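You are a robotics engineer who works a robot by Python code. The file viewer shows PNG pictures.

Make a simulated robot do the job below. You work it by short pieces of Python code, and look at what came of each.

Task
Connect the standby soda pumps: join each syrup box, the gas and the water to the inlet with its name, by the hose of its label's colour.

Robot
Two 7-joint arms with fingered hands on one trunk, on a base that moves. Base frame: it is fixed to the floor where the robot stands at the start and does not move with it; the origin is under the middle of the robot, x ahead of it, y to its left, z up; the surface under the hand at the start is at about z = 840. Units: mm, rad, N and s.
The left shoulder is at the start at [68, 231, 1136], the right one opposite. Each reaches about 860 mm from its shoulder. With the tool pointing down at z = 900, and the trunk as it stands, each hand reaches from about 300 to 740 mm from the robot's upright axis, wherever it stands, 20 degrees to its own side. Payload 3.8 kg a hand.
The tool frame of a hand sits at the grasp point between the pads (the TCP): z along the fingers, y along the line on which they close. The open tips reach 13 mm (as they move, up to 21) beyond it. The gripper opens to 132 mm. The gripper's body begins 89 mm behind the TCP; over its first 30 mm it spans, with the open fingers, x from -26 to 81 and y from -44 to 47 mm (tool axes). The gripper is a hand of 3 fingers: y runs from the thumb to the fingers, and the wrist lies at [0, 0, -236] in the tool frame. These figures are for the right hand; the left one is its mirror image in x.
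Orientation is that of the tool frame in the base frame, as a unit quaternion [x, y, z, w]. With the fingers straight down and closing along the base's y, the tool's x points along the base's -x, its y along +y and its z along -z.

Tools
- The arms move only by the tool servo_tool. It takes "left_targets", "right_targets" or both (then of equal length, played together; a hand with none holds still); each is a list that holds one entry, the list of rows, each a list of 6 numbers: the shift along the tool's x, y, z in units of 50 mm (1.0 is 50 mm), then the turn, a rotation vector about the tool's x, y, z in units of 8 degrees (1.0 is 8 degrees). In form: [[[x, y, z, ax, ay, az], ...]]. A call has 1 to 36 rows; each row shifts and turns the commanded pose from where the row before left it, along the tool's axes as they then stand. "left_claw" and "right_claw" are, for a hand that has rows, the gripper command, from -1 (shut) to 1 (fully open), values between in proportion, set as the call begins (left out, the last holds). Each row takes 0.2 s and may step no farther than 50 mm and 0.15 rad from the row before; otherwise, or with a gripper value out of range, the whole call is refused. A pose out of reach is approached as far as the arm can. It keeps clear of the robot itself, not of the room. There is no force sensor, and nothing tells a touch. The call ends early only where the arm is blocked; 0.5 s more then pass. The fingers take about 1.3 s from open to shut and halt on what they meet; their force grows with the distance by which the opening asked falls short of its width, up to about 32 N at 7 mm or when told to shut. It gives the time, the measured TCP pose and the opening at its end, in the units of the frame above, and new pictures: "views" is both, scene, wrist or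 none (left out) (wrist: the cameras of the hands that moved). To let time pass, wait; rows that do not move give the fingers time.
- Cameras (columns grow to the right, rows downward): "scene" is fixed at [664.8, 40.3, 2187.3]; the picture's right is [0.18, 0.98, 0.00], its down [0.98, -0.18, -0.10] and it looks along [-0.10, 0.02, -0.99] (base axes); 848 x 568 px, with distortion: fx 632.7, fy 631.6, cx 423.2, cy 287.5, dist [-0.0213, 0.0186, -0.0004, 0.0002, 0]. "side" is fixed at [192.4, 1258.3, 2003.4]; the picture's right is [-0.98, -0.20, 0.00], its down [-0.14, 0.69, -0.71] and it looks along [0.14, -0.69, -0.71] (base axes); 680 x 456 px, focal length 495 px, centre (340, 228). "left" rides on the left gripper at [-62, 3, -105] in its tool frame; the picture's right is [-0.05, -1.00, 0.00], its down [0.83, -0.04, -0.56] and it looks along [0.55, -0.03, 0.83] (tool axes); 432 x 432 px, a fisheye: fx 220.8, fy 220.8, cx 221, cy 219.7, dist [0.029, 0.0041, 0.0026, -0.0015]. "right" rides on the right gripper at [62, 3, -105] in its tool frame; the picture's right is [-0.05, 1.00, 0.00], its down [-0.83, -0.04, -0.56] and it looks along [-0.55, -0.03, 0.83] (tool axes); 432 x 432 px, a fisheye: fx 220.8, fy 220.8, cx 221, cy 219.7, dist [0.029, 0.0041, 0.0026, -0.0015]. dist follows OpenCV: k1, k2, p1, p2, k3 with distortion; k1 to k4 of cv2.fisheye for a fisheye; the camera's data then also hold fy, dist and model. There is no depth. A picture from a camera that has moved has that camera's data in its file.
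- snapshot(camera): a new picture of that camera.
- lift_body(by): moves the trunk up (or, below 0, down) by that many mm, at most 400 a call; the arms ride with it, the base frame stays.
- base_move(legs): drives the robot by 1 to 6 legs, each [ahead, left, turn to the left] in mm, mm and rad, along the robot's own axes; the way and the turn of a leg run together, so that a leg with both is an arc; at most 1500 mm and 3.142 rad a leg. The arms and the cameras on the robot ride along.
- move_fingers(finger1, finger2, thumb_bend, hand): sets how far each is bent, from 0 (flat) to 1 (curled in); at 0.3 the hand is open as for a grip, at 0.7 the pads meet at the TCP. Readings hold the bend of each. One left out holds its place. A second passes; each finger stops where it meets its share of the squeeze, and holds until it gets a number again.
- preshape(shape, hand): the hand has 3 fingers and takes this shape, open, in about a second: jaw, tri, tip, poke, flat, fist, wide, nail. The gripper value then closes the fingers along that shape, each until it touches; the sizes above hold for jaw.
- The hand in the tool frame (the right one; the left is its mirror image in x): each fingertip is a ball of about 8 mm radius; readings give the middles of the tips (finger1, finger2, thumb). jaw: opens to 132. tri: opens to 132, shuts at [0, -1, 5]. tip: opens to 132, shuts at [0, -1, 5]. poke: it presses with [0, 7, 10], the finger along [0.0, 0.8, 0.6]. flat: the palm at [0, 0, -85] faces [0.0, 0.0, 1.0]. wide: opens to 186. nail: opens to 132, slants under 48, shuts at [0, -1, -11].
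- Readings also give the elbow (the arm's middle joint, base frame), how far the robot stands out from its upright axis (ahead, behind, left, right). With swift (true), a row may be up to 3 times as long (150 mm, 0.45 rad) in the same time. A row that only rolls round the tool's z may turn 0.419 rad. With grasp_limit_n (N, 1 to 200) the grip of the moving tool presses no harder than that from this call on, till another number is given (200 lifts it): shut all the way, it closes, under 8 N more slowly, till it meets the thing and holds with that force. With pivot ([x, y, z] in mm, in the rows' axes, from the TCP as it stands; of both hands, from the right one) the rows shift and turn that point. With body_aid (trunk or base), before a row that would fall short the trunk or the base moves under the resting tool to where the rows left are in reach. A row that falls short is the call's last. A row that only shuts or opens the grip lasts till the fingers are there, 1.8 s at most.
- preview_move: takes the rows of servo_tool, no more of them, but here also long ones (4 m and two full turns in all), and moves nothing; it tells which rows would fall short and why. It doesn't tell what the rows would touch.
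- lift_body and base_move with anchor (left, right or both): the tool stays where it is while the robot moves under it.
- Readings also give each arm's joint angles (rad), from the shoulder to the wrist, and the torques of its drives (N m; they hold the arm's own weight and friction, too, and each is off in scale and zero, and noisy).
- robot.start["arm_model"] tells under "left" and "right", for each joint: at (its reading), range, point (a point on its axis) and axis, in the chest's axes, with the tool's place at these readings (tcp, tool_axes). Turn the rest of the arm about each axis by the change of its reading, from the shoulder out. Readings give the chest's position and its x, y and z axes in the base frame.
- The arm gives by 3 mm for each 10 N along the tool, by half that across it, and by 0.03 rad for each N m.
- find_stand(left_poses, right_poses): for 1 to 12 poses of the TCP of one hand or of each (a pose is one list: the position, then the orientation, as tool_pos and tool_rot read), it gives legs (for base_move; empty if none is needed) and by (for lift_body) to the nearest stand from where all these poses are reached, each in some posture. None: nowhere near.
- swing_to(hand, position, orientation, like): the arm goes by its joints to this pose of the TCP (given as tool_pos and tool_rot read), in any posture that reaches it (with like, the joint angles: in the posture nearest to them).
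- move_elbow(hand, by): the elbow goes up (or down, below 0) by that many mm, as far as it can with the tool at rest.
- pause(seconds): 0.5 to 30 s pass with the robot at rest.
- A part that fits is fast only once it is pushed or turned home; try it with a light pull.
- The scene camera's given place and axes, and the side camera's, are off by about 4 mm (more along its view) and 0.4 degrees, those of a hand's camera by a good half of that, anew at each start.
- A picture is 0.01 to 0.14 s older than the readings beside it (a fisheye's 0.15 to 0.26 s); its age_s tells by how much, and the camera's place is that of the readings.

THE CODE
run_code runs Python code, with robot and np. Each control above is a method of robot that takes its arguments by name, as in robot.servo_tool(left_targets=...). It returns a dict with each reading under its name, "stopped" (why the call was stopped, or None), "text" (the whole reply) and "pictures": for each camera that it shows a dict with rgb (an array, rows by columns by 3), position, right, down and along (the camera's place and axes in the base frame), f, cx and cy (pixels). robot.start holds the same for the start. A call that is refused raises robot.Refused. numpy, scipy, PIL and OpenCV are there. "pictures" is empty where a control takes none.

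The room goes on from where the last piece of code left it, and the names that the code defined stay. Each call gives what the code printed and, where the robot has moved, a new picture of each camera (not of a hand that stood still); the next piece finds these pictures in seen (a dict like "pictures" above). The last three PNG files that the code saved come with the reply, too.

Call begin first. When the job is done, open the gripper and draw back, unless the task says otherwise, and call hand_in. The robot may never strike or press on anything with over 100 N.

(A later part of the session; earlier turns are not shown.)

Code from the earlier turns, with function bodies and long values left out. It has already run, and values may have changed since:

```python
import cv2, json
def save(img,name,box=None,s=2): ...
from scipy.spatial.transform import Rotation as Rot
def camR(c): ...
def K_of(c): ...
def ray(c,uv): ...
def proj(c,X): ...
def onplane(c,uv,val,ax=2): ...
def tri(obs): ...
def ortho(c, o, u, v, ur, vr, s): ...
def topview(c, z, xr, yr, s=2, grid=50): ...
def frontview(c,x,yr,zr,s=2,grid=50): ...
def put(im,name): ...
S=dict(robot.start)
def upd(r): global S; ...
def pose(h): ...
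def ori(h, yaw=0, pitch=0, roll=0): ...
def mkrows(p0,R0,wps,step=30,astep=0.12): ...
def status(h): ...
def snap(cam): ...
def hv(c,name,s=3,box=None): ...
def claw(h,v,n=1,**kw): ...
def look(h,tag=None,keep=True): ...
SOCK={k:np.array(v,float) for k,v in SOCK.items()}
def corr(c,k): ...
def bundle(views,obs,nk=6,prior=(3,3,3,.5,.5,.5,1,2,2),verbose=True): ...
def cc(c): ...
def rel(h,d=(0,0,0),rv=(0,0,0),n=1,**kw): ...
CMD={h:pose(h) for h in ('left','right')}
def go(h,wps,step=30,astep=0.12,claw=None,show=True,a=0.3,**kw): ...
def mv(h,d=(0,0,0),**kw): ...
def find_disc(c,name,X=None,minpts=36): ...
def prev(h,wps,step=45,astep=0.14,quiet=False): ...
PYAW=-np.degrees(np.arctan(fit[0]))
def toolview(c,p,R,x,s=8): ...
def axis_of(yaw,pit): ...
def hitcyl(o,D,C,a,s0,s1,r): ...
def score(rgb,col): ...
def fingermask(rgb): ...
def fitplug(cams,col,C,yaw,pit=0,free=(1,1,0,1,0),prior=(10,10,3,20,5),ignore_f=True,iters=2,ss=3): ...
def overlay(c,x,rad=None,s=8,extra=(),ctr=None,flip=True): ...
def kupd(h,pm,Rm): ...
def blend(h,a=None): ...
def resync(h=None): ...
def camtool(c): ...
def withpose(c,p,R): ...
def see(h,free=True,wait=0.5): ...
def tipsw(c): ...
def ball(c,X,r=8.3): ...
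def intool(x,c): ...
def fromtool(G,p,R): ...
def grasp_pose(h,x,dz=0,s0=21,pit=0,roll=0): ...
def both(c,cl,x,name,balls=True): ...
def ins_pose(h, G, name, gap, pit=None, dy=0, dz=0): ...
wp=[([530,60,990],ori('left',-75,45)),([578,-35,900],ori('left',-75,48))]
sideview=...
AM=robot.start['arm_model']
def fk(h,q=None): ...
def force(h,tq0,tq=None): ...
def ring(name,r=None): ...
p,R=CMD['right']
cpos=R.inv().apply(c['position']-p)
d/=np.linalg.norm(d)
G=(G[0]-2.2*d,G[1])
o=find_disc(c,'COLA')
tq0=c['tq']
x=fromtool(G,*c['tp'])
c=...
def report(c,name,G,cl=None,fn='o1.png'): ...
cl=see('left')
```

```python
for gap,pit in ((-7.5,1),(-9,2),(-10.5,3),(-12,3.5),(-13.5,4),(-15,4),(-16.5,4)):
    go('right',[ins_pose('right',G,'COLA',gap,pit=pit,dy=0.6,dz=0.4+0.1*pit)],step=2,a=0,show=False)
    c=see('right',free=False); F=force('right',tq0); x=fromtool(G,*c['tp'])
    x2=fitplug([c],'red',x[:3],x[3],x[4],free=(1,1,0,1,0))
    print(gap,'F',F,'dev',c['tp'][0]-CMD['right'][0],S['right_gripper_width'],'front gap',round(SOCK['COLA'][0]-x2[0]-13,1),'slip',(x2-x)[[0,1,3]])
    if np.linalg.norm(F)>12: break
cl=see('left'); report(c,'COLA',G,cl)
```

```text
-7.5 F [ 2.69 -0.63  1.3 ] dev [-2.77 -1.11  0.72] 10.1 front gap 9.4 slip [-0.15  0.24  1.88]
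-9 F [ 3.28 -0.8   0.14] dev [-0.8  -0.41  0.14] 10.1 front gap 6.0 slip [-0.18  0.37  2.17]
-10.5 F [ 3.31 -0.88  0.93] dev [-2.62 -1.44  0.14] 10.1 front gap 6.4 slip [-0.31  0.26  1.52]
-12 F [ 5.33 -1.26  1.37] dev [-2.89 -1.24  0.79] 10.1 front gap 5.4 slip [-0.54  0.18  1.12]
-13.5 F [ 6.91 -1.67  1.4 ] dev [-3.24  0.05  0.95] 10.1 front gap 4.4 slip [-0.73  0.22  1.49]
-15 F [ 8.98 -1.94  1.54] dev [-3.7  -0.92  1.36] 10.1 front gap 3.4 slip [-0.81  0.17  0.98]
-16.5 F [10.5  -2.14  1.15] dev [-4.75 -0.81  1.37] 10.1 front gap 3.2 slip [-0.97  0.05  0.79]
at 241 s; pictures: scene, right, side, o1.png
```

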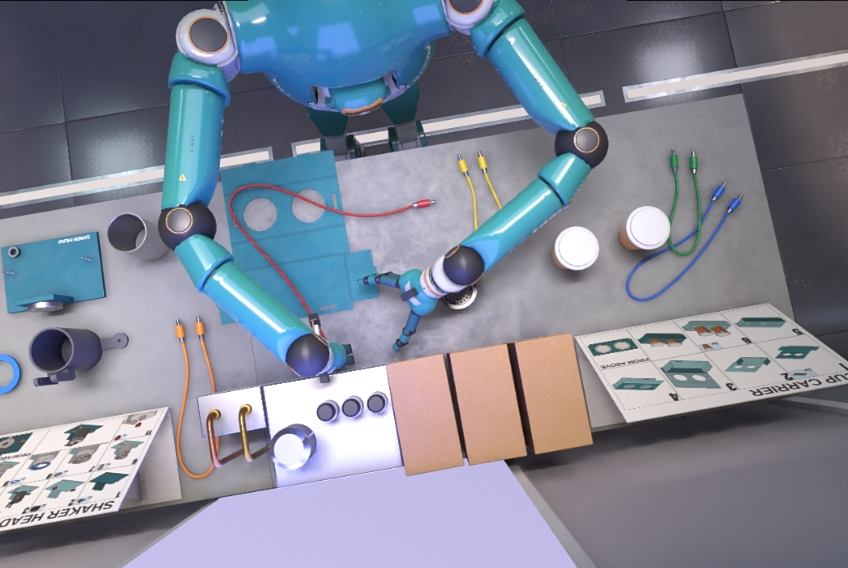

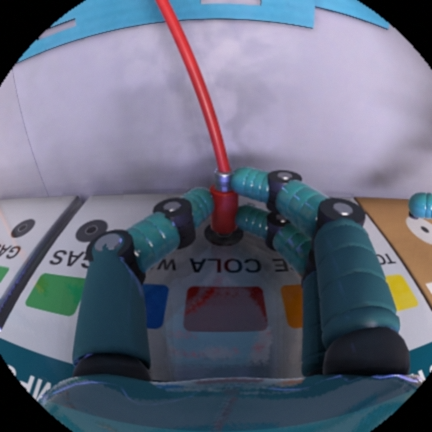

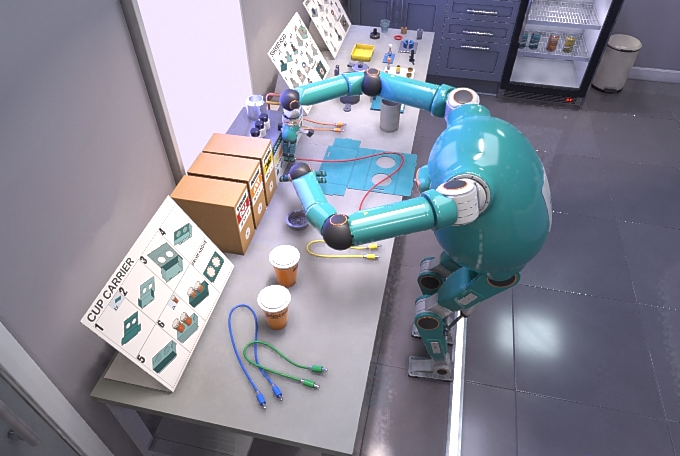

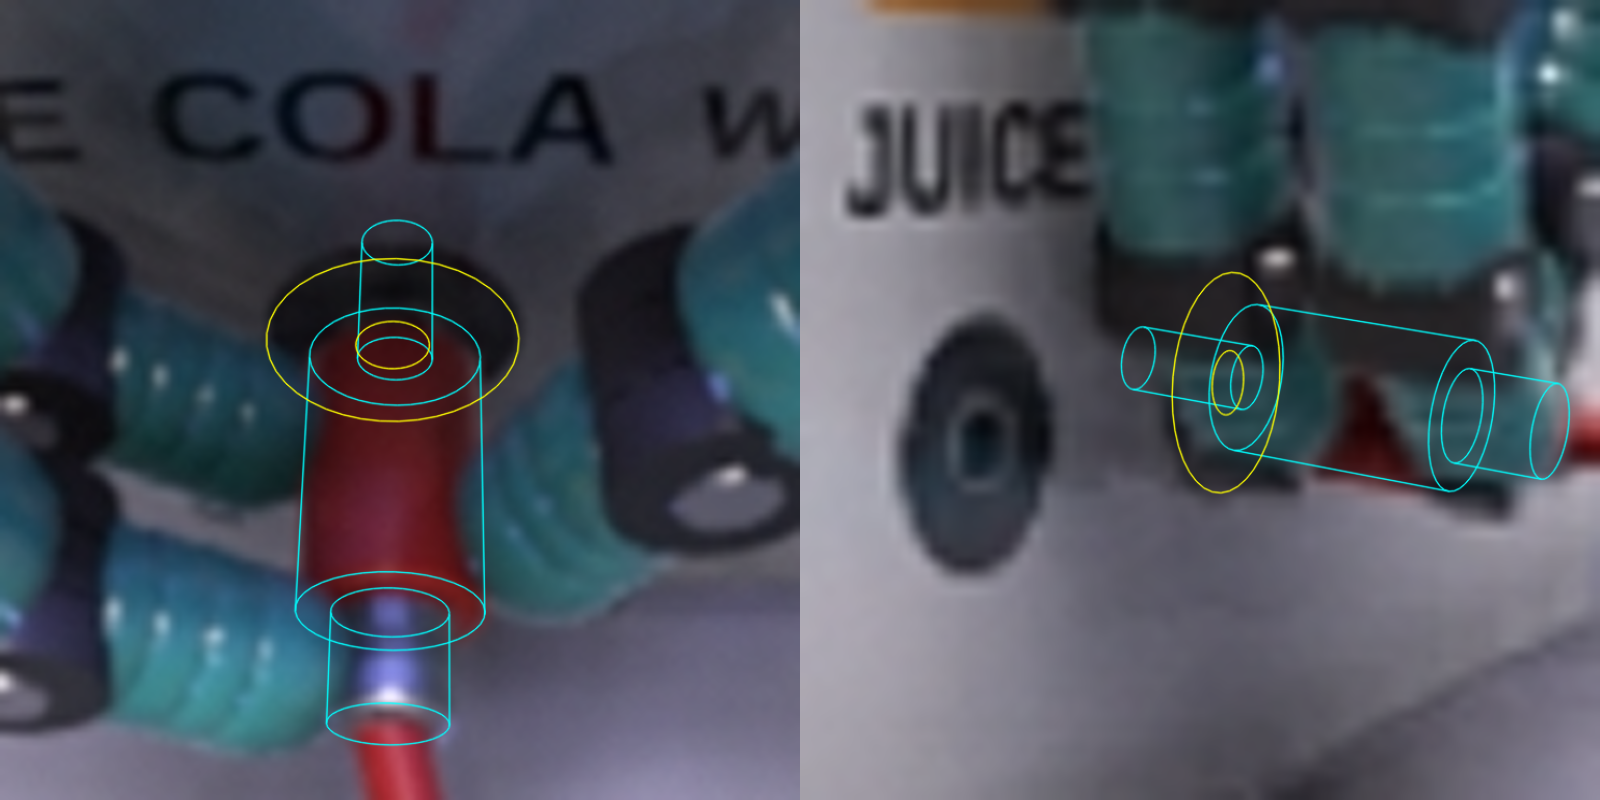

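```python
def wrench(h,tq0,tq=None):
    tcp,pts,axs=fk(h); J=np.c_[np.cross(axs,(tcp-pts)/1000),axs]
    d=(np.array(S[h+'_joint torques']) if tq is None else tq)-tq0; w=1/np.array([.4,.4,.3,.25,.08,.08,.08])
    return np.linalg.lstsq(J*w[:,None],d*w,rcond=None)[0]
print(wrench('right',tq0), np.array(S['right_joint torques'])-tq0)
claw('right',-1,n=1,grasp_limit_n=20)
for gap,pit in ((-16.5,6),(-18,6),(-19.5,6),(-21,6)):
    go('right',[ins_pose('right',G,'COLA',gap,pit=pit,dy=1.2,dz=0.2+0.25*pit)],step=2,a=0,show=False)
    c=see('right',free=False); F=force('right',tq0); x=fromtool(G,*c['tp'])
    x2=fitplug([c],'red',x[:3],x[3],x[4],free=(1,1,0,1,0))
    print(gap,'W',wrench('right',tq0),'dev',c['tp'][0]-CMD['right'][0],S['right_gripper_width'],'front gap',round(SOCK['COLA'][0]-x2[0]-13,1),'slip',(x2-x)[[0,1,3]])
    if np.linalg.norm(F)>17: break
cl=see('left'); report(c,'COLA',G,cl)
```

```text
[16.75  3.87  1.62 -1.56  1.52 -0.1 ] [ 3.29  0.18  0.55 -1.98 -2.03  1.51  0.01]
right w 9.7 bend [0.68, 0.67, 0.67] tips [[11.7, 11.7, 3.6], [-11.7, 12.7, 5.0], [-0.1, -13.2, 4.2]]
-16.5 W [20.5   4.52  0.77 -1.67  2.23 -0.09] dev [-5.25 -0.75  0.93] 9.6 front gap 3.7 slip [-1.11 -0.01  0.75]
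-18 W [20.98  3.55 -0.09 -1.63  1.8  -0.15] dev [-6.49 -0.74  0.7 ] 9.6 front gap 3.6 slip [-1.28  0.03  1.07]
-19.5 W [20.55  3.45  0.47 -1.58  1.2  -0.05] dev [-7.13 -0.43  0.76] 9.6 front gap 3.1 slip [-1.59 -0.    0.79]
-21 W [21.15  4.2   0.27 -1.75  1.65 -0.09] dev [-7.56 -0.79  1.42] 9.6 front gap 1.9 slip [-1.53 -0.12  0.17]
at 246 s; pictures: scene, right, side, o1.png
```

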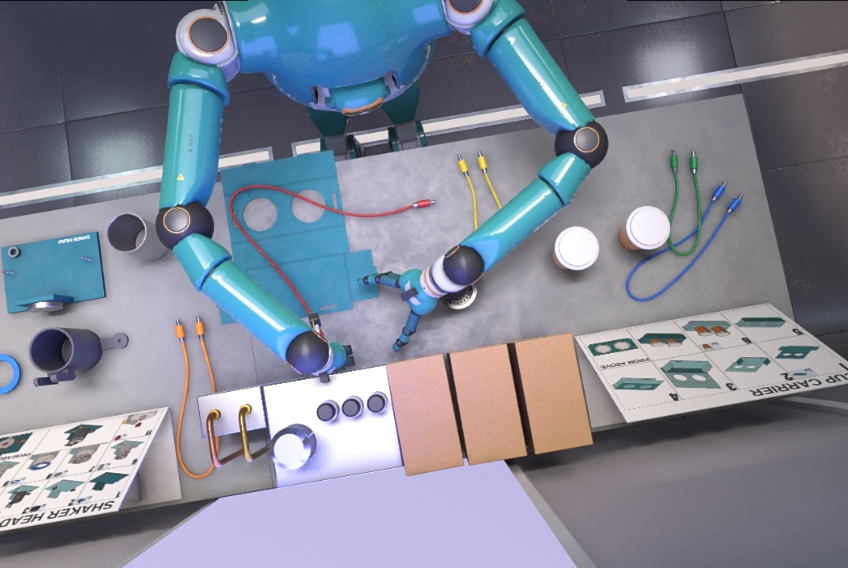

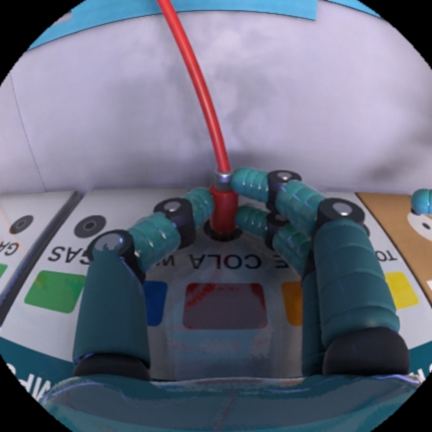

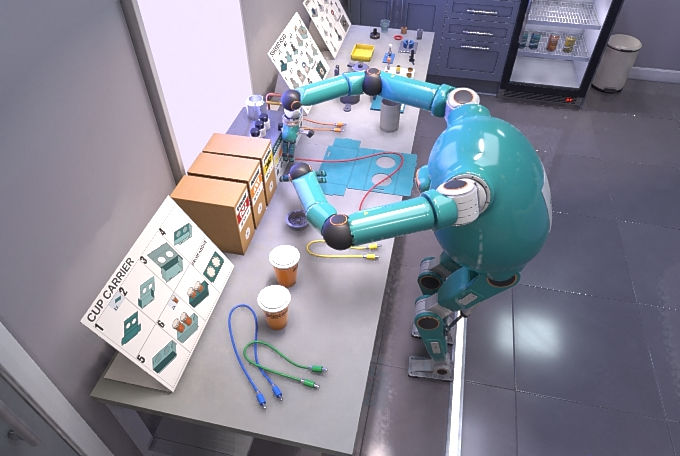

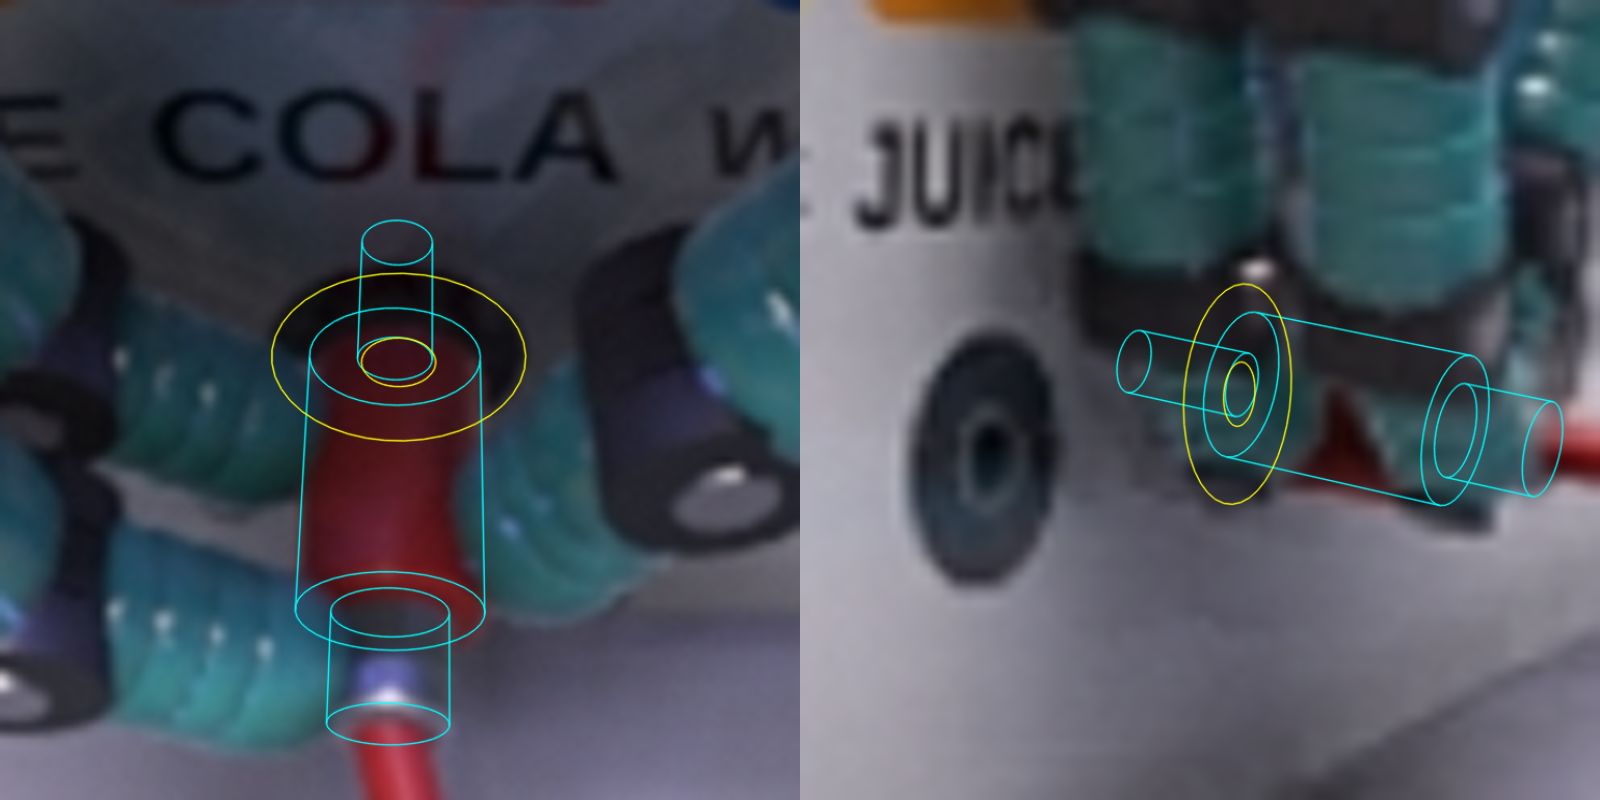

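```python
go('right',[ins_pose('right',G,'COLA',-13,pit=6,dy=0.6,dz=1.2)],step=3,a=0,show=False)
c=see('right',free=False); print(force('right',tq0),c['tp'][0]-CMD['right'][0])
claw('right',-0.62,n=4)
mv('right',(-6,0,0),a=0,show=False); mv('right',(-15,0,45),step=10)
c=see('right'); cl=see('left')
x=np.r_[SOCK['COLA']-15*axis_of(PYAW,0),PYAW,0]
x2=fitplug([c,cl],'red',x[:3],x[3],x[4],free=(1,1,1,1,1),prior=(5,3,3,5,5)); print(x2,'front gap',SOCK['COLA'][0]-x2[0]-13)
ex=[ring('COLA')]
put(np.hstack([overlay(c,x2,ctr=x[:3],extra=ex),overlay(cl,x2,rad=35,ctr=x[:3],extra=ex)]),'o1.png')
put(sideview(cl,-154,(620,700),(865,920),s=14,grid=10),'side1.png')
```

```text
[-2.72  0.28 -1.16] [ 0.24 -0.93  1.4 ]
right w 24.3 bend [0.63, 0.62, 0.62] tips [[12.9, 19.5, 4.9], [-12.1, 20.1, 6.2], [0.3, -22.3, 4.1]]
right pos [ 633.  -153.7  938.7] yaw/roll/pitch [ 2.74 -0.26  5.96] w 24.3 q [ 1.97  0.87 -1.34  1.23  1.63 -1.53 -0.83] elbow [378.9, -343.7, 1159.9] t 251.4
[ 662.68 -153.29  890.37    0.34    2.79] front gap 0.8694686850159314
at 252 s; pictures: scene, right, side, o1.png, side1.png
```

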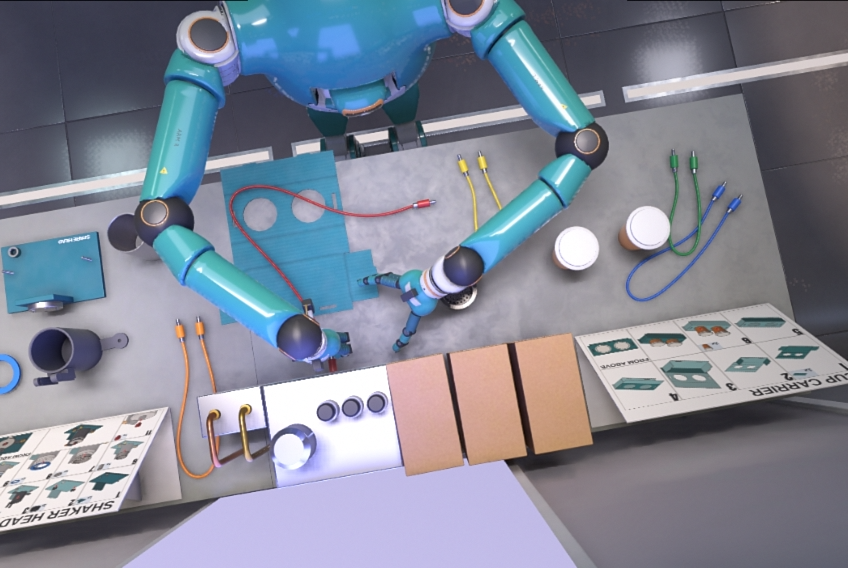

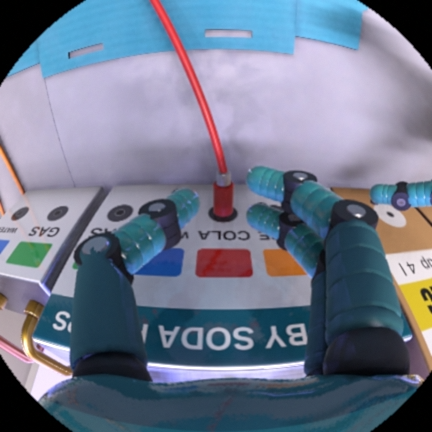

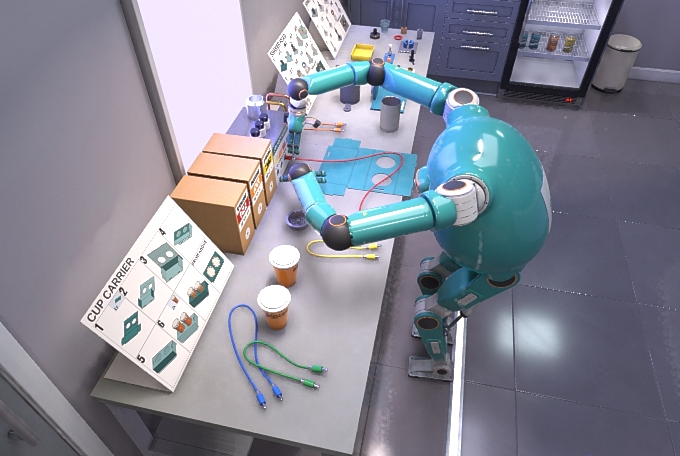

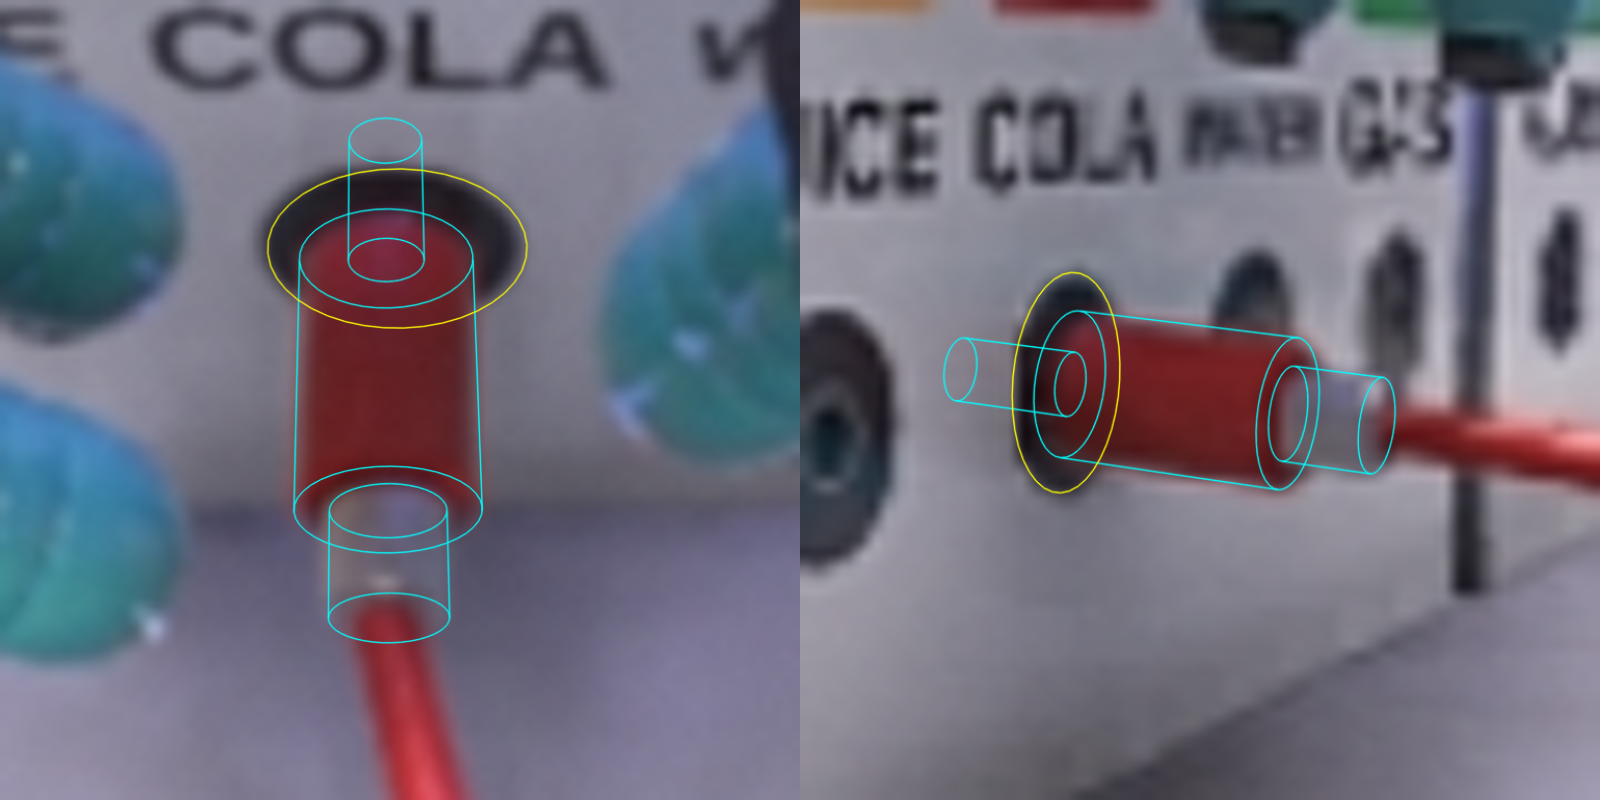

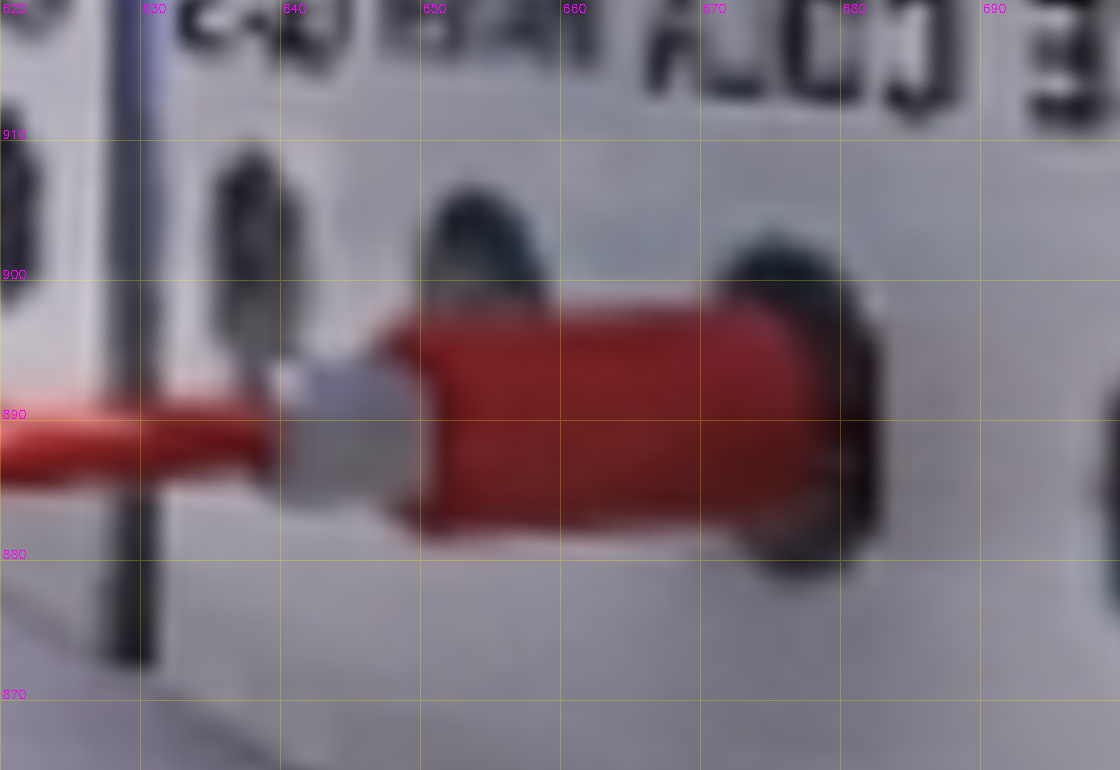

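```python
def regrip_pose(h,x,s0=22.5,pit=10,back=0,up=0):
    a=axis_of(PYAW,0); R=ori(h,PYAW+(3 if h=='right' else -3),pit)
    return x[:3]-(s0-13+back)*a-R.apply([0,0,4.0])+[0,0,up],R
def gapnow(c,name,col):
    # gap between the plug's body and the face, read against the socket's own ring
    o=find_disc(c,name,minpts=14)
    X=o[1] if o else SOCK[name]
    x=fitplug([c],col,X-14.5*axis_of(PYAW,0),PYAW,0,free=(1,1,0,1,0),prior=(5,3,3,5,5))
    return round(X[0]-x[0]-13,1),o is not None,x
print(gapnow(c,'COLA','red'))
xp=x2.copy()
go('right',[regrip_pose('right',xp,up=20),regrip_pose('right',xp)],step=6)
c=see('right'); tq0=c['tq']; print(gapnow(c,'COLA','red'))
claw('right',-1,n=4,grasp_limit_n=7); claw('right',-1,n=2,grasp_limit_n=25)
c=see('right',free=False); print('closed',force('right',tq0),gapnow(c,'COLA','red'))
base=CMD['right']; n=axis_of(PYAW,0)
for d in (2,4,6,8,10,12):
    go('right',[(base[0]+d*n,base[1])],step=2,a=0,show=False)
    c=see('right',free=False); F=force('right',tq0); g=gapnow(c,'COLA','red'); print(d,F,c['tp'][0]-base[0],g[:2],intool(g[2],c)[0])
    if F[0]>18: break
cl=see('left'); put(np.hstack([overlay(c,g[2],ctr=xp[:3],extra=ex),overlay(cl,g[2],rad=35,ctr=xp[:3],extra=ex)]),'o1.png')
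for d in (4,0,-1.5,-3):
    go('right',[(base[0]+d*n,base[1])],step=2,a=0,show=False)
    c=see('right',free=False); F=force('right',tq0); g=gapnow(c,'COLA','red'); print(d,F,c['tp'][0]-base[0],g[:2],intool(g[2],c)[0])
    if F[0]<-4: break
```

```text
(np.float64(1.5), True, array([ 662.08, -153.29,  891.31,   -0.41,    0.  ]))
right pos [ 651.4 -154.3  896.4] yaw/roll/pitch [ 1.94 -0.17 10.1 ] w 24.3 q [ 1.89  0.86 -1.35  1.24  1.53 -1.41 -0.8 ] elbow [378.7, -346.6, 1137.1] t 254.8
(np.float64(1.9), True, array([ 661.66, -153.35,  891.9 ,   -0.4 ,    0.  ]))
right w 9.8 bend [0.68, 0.67, 0.66] tips [[12.1, 12.3, 4.6], [-12.2, 13.1, 5.8], [-0.6, -13.7, 4.3]]
right w 9.4 bend [0.68, 0.67, 0.67] tips [[12.4, 11.1, 5.5], [-12.2, 13.1, 5.8], [-0.2, -13.5, 3.7]]
closed [-0.39 -0.34 -0.35] (np.float64(2.2), True, array([ 661.34, -154.38,  892.21,   -0.23,    0.  ]))
2 [ 4.43 -0.83 -0.27] [-0.89  0.08  1.19] (np.float64(2.0), True) [-9.69 -0.42  6.23]
4 [ 8.59 -1.76  0.42] [-0.16 -0.57  1.2 ] (np.float64(1.9), True) [-9.22 -0.47  5.8 ]
6 [11.32 -2.57  1.05] [ 1.75 -1.04  0.92] (np.float64(0.2), True) [-9.04 -0.42  5.6 ]
8 [14.   -2.58 -0.85] [ 1.99 -1.    0.92] (np.float64(-0.1), True) [-9.02 -0.41  5.69]
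10 [18.06 -1.92 -0.03] [ 2.23 -0.22  1.18] (np.float64(0.0), True) [-8.74 -0.33  5.5 ]
4 [ 7.44 -1.13  0.29] [1.77 0.17 0.81] (np.float64(-0.1), True) [-9.23 -0.44  5.98]
0 [-2.43  0.17 -2.06] [0.68 0.29 1.23] (np.float64(-0.1), True) [-10.26  -0.5    6.37]
-1.5 [-5.19  1.1  -2.14] [0.44 0.37 0.97] (np.float64(0.5), True) [-9.88 -0.39  6.04]
at 267 s; pictures: scene, right, side, o1.png
```

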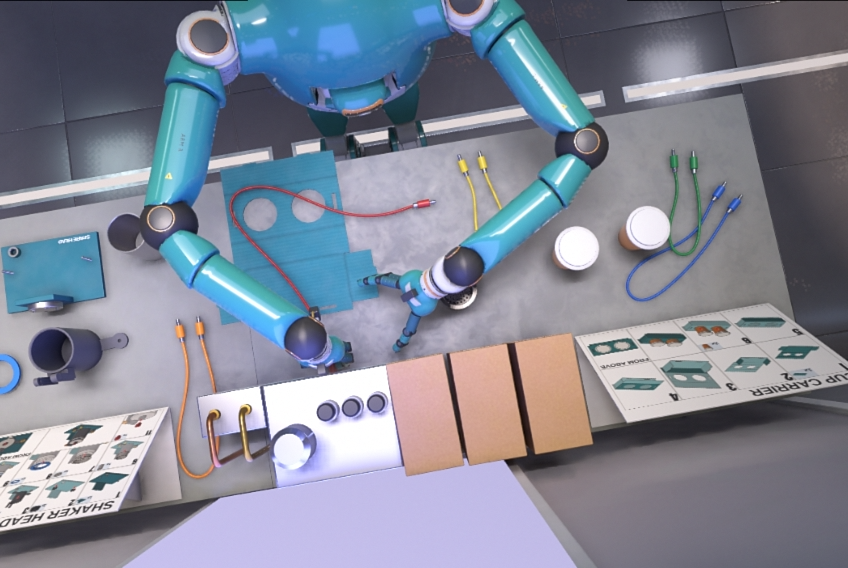

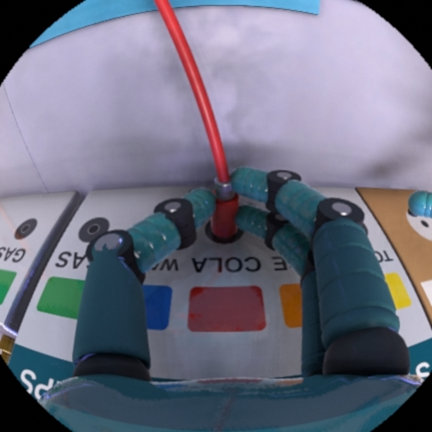

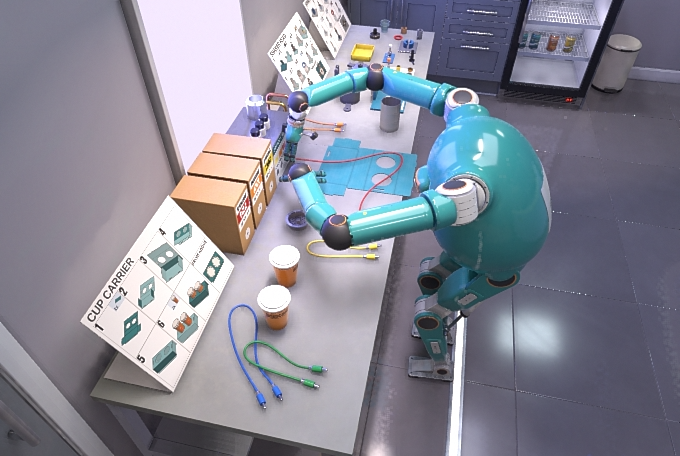

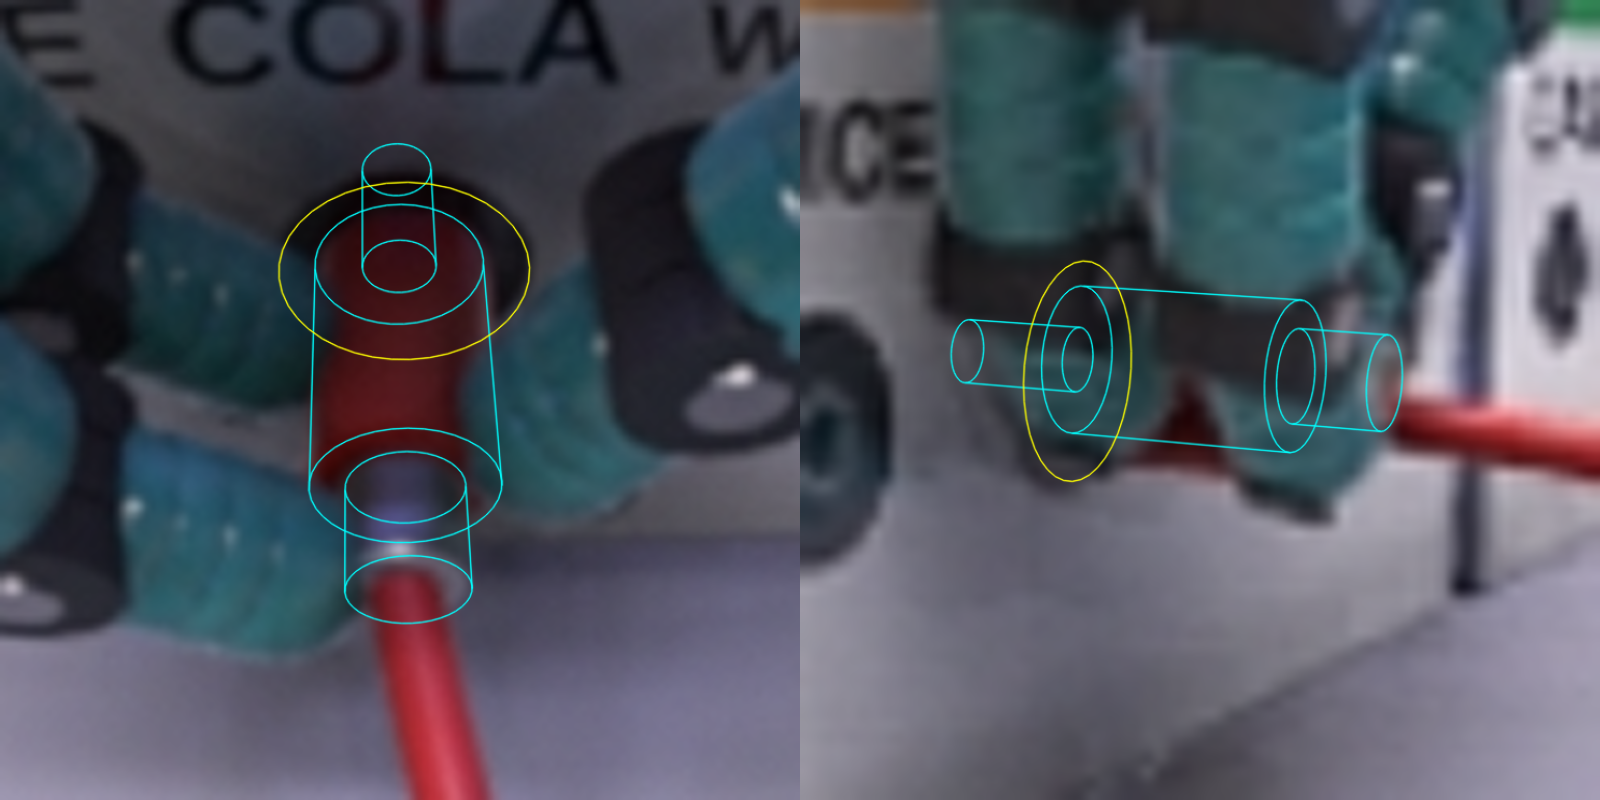

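```python
for d in (4,9,2):
    go('right',[(base[0]+d*n,base[1])],step=2,a=0,show=False)
    c=see('right',free=False); F=force('right',tq0); g=gapnow(c,'COLA','red'); print(d,F,g[:2])
claw('right',-0.62,n=4)
mv('right',(-5,0,0),a=0,show=False); mv('right',(-15,0,45),step=10)
c=see('right'); cl=see('left'); print(gapnow(c,'COLA','red'))
put(sideview(cl,-154,(620,700),(865,920),s=14,grid=10),'side1.png')
```

```text
4 [ 5.38 -0.86 -1.25] (np.float64(0.2), True)
9 [14.78 -0.87 -1.97] (np.float64(0.9), True)
2 [ 2.6  -0.8  -2.28] (np.float64(0.2), True)
right w 26.0 bend [0.62, 0.62, 0.62] tips [[11.5, 20.9, 4.9], [-12.7, 20.4, 4.5], [0.2, -22.1, 4.2]]
right pos [ 633.1 -153.6  940.2] yaw/roll/pitch [ 1.83 -0.16 10.1 ] w 26.0 q [ 1.94  0.92 -1.32  1.33  1.56 -1.48 -0.75] elbow [371.3, -356.4, 1159.2] t 274.6
(np.float64(-0.5), True, array([ 664.06, -153.42,  891.32,   -0.58,    0.  ]))
at 276 s; pictures: scene, right, side, side1.png
```

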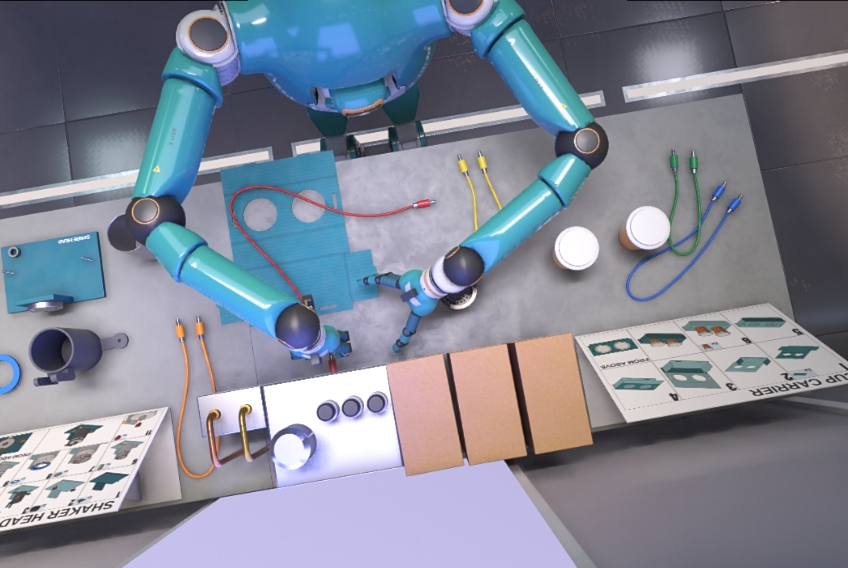

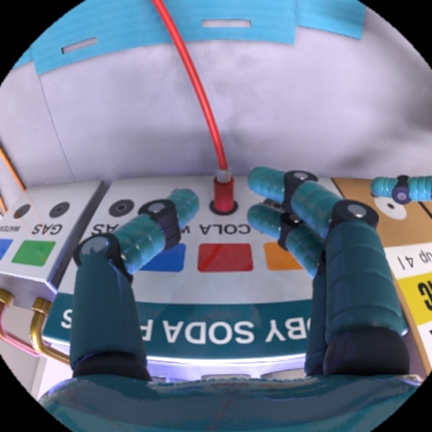

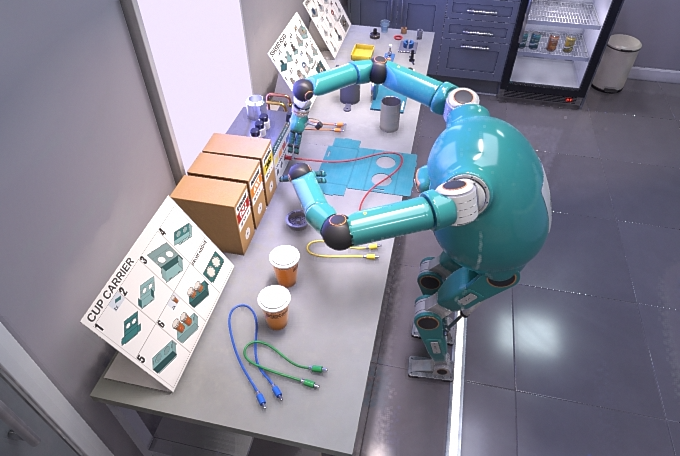

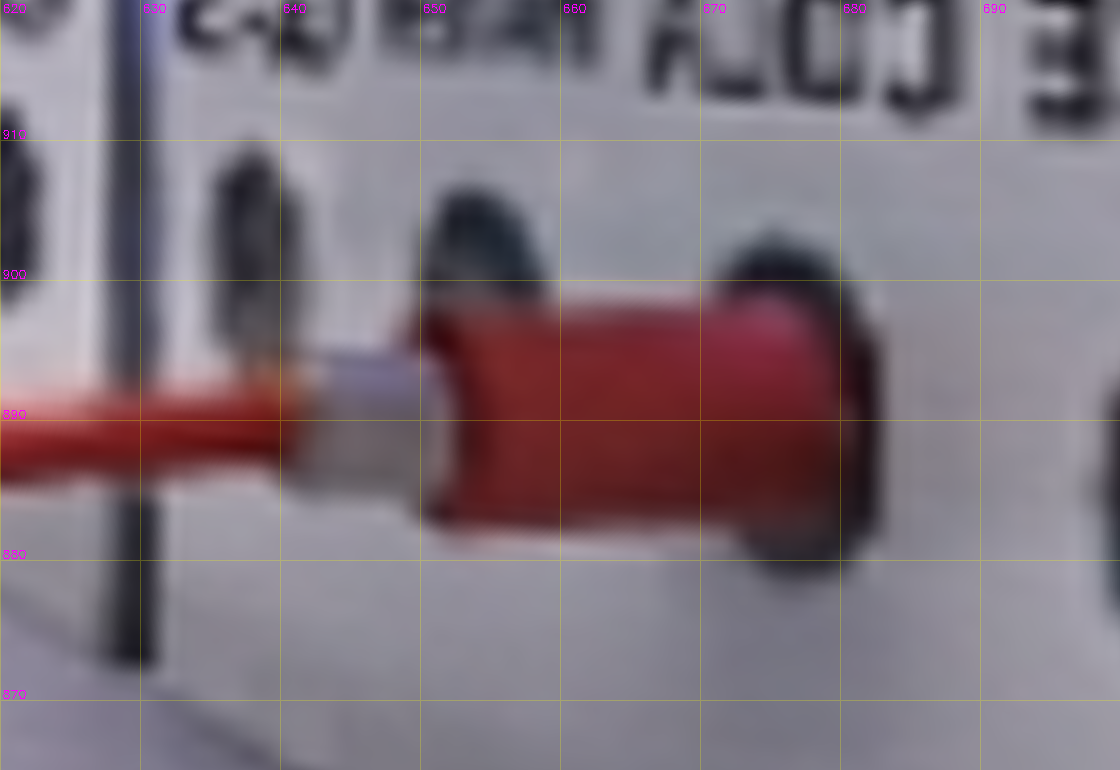

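```python
G0=G  # typical seat of a plug in the hand
go('left',[([540,60,1000],ori('left',-75,45)),([400,330,1130],ori('left',-60,10))])
wp=[([560,-190,1020],ori('right',0,0)),([430,-250,1020],ori('right',-90,0)),([425,-250,1000],ori('right',-179,0))]
if prev('right',wp):
    go('right',wp)
    def drive(legs,**kw):
        r=upd(robot.base_move(legs=legs,**kw)); upd(robot.pause(seconds=0.5)); resync()
        print('base',S['robot x, y, heading'],'chest',S['chest position']); return r
    drive([[-130,0,0],[0,445,0]])
    status('right'); status('left')
    c=see('right')
    put(topview(c,848,(200,520),(60,380),s=3,grid=20),'top.png')
```

```text
left pos [ 398.   329.9 1128.7] yaw/roll/pitch [-59.9   -0.26  10.35] w 131.9 q [ 2.01  1.78 -0.99  1.91 -1.02  1.82  1.29] elbow [167.0, 527.2, 1227.0] t 279.6
27 rows: every row is in reach
right pos [ 426.7 -249.6 1000.9] yaw/roll/pitch [-178.85   -0.12    0.11] w 26.0 q [ 2.14  1.51 -1.45  2.07  1.93 -1.56  2.57] elbow [244.5, -490.1, 1231.5] t 286.0
base [-134.3, 444.8, -0.002] chest [-102.0, 446.8, 1110.5]
right pos [293.1 197.1 999.9] yaw/roll/pitch [-179.43    0.     -0.11] w 26.0 q [ 2.14  1.51 -1.45  2.07  1.93 -1.56  2.58] elbow [111.9, -42.2, 1227.3] t 291.7
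left pos [ 265.2  777.8 1129.2] yaw/roll/pitch [-59.9   -0.26  10.35] w 131.9 q [ 2.01  1.78 -0.99  1.91 -1.02  1.82  1.29] elbow [32.8, 978.3, 1229.7] t 291.7
at 292 s; pictures: scene, right, left, side, top.png
```

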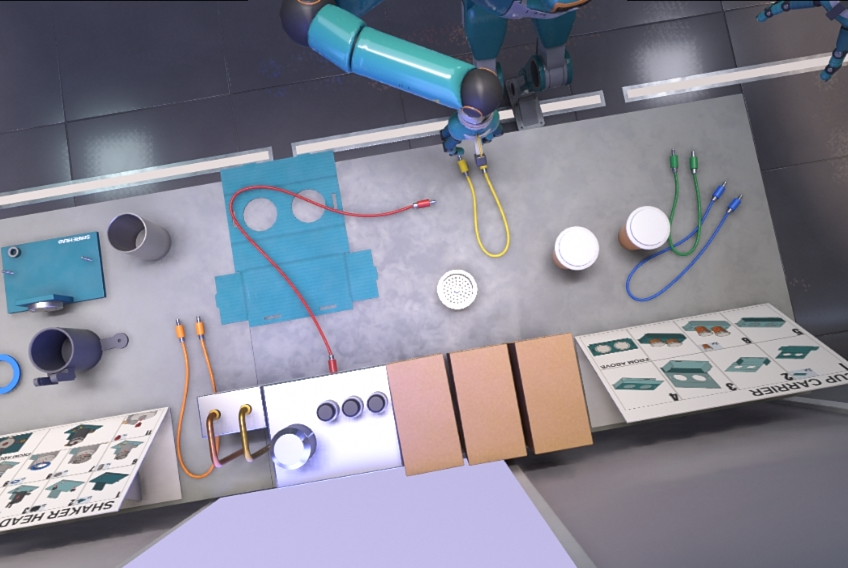

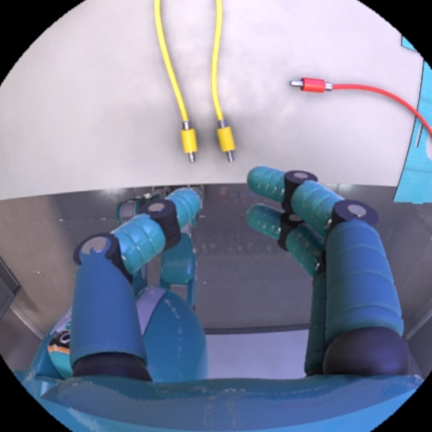

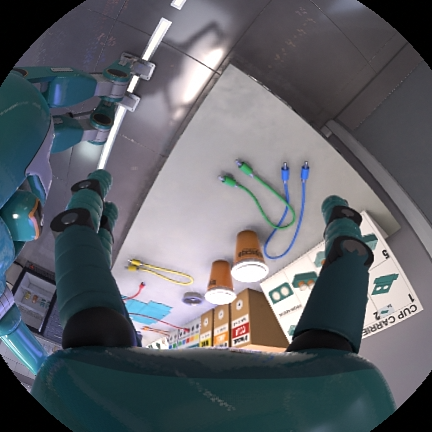

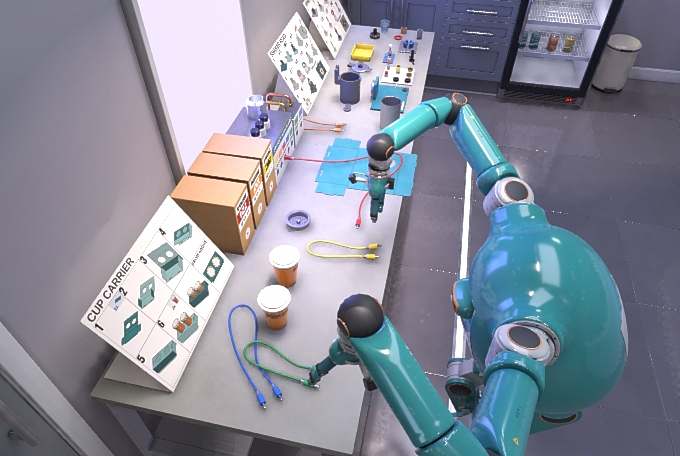

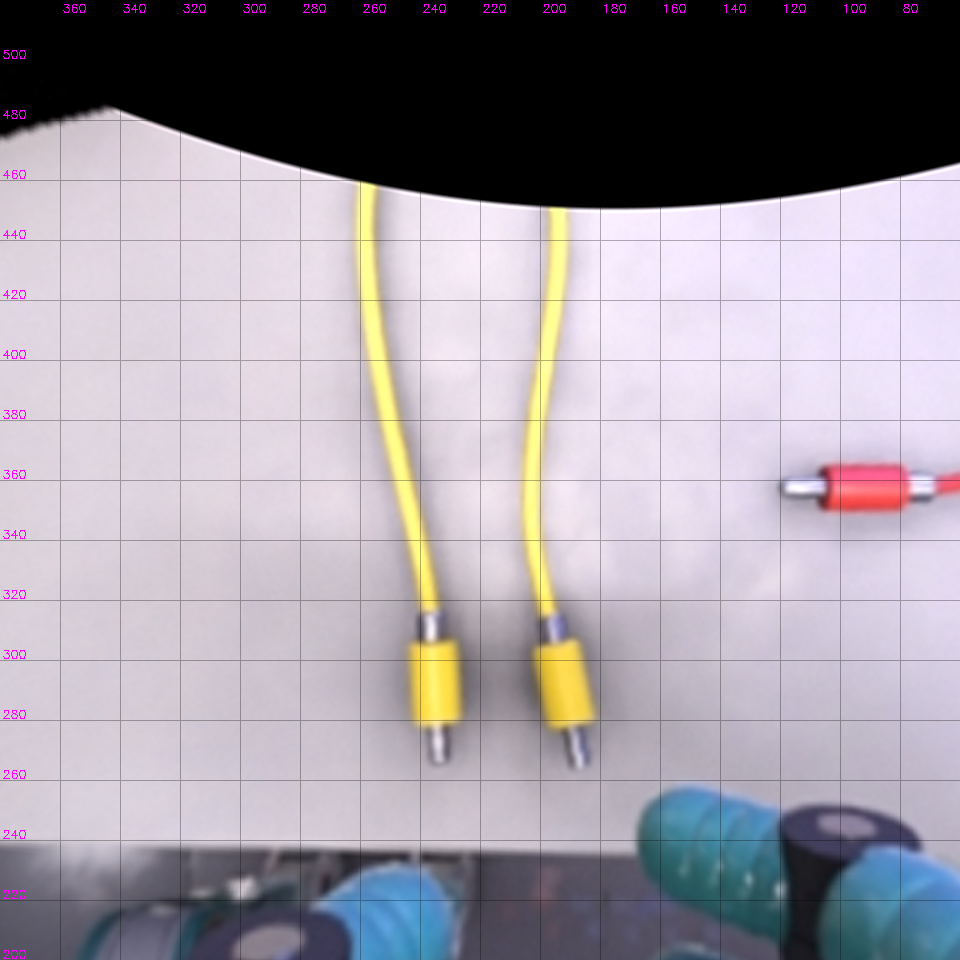

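```python
PZ=848.5
def approach(h,col,x,s0=22,pit=1.5,opn=-0.6,hs=(45,25,10),z=None):
    x=np.array(x,float); x[2]=PZ if z is None else z
    for dz in hs:
        g=grasp_pose(h,x,dz+0.5,s0,pit)
        if not prev(h,[g],quiet=True): return None
        go(h,[g],claw=opn,step=20 if dz>20 else 8,show=False); c=see(h)
        x=fitplug([c],col,x[:3],x[3]); print(dz,x)
    put(overlay(c,x,extra=[ball(c,t) for t in tipsw(c)],ctr=x[:3]),'o1.png')
    return x
def grab(h,col,x,s0=22,pit=1.5,lift=12):
    go(h,[grasp_pose(h,x,3,s0,pit)],step=5,show=False); c=see(h); tq=c['tq']
    x=fitplug([c],col,x[:3],x[3]); print('low',x)
    for dz in (0.5,-1,-2,-3):
        go(h,[grasp_pose(h,x,dz,s0,pit)],step=3,a=0,show=False); c=see(h,free=False); F=force(h,tq); print(dz,'F',F,'z',c['tp'][0][2])
        if F[2]<-2.5: break
    claw(h,-1,n=5,grasp_limit_n=6)
    mv(h,(0,0,lift),step=4,a=0,show=False); claw(h,-1,n=2,grasp_limit_n=13)
    return seat(h,col)
def seat(h,col,G=None,fn='o2.png'):
    c=see(h); G=G or (np.array([-8.8,-0.5,6.2]),np.array([-1,-0.05,0.0])/np.hypot(1,0.05))
    x=fromtool(G,*c['tp']); x=fitplug([c],col,x[:3],x[3],x[4],free=(1,1,0,1,0)); G=intool(x,c)
    print('seat',G,'w',S[h+'_gripper_width'],c['tips'][:,1])
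    put(overlay(c,x,ctr=x[:3]),fn); return G
x=fitplug([c],'yellow',[292,192,PZ],-170); print(x)
x=approach('right','yellow',x)
if x is not None: G=grab('right','yellow',x)
```

```text
[ 293.01  192.58  848.5  -168.5     0.  ]
45 [ 291.7   192.99  848.5  -168.02    0.  ]
25 [ 291.91  192.6   848.5  -168.3     0.  ]
10 [ 290.56  192.22  848.5  -168.46    0.  ]
low [ 291.07  191.96  848.5  -168.41    0.  ]
0.5 F [0.07 0.22 0.32] z 855.955324235923
-1 F [-0.35  0.66 -2.26] z 855.0604159505285
-2 F [-0.05  1.16 -4.39] z 854.6697788649296
right w 10.2 bend [0.67, 0.67, 0.66] tips [[11.8, 12.7, 5.7], [-11.9, 13.5, 4.6], [0.3, -14.3, 3.8]]
right w 10.3 bend [0.68, 0.67, 0.67] tips [[11.8, 12.7, 5.7], [-11.9, 13.5, 4.6], [0.3, -14.3, 3.8]]
seat (array([-9.94, -0.47,  6.23]), array([-1.  , -0.09, -0.  ])) w 10.2 [ 12.7  13.5 -14.3]
at 305 s; pictures: scene, right, side, o1.png, o2.png
```

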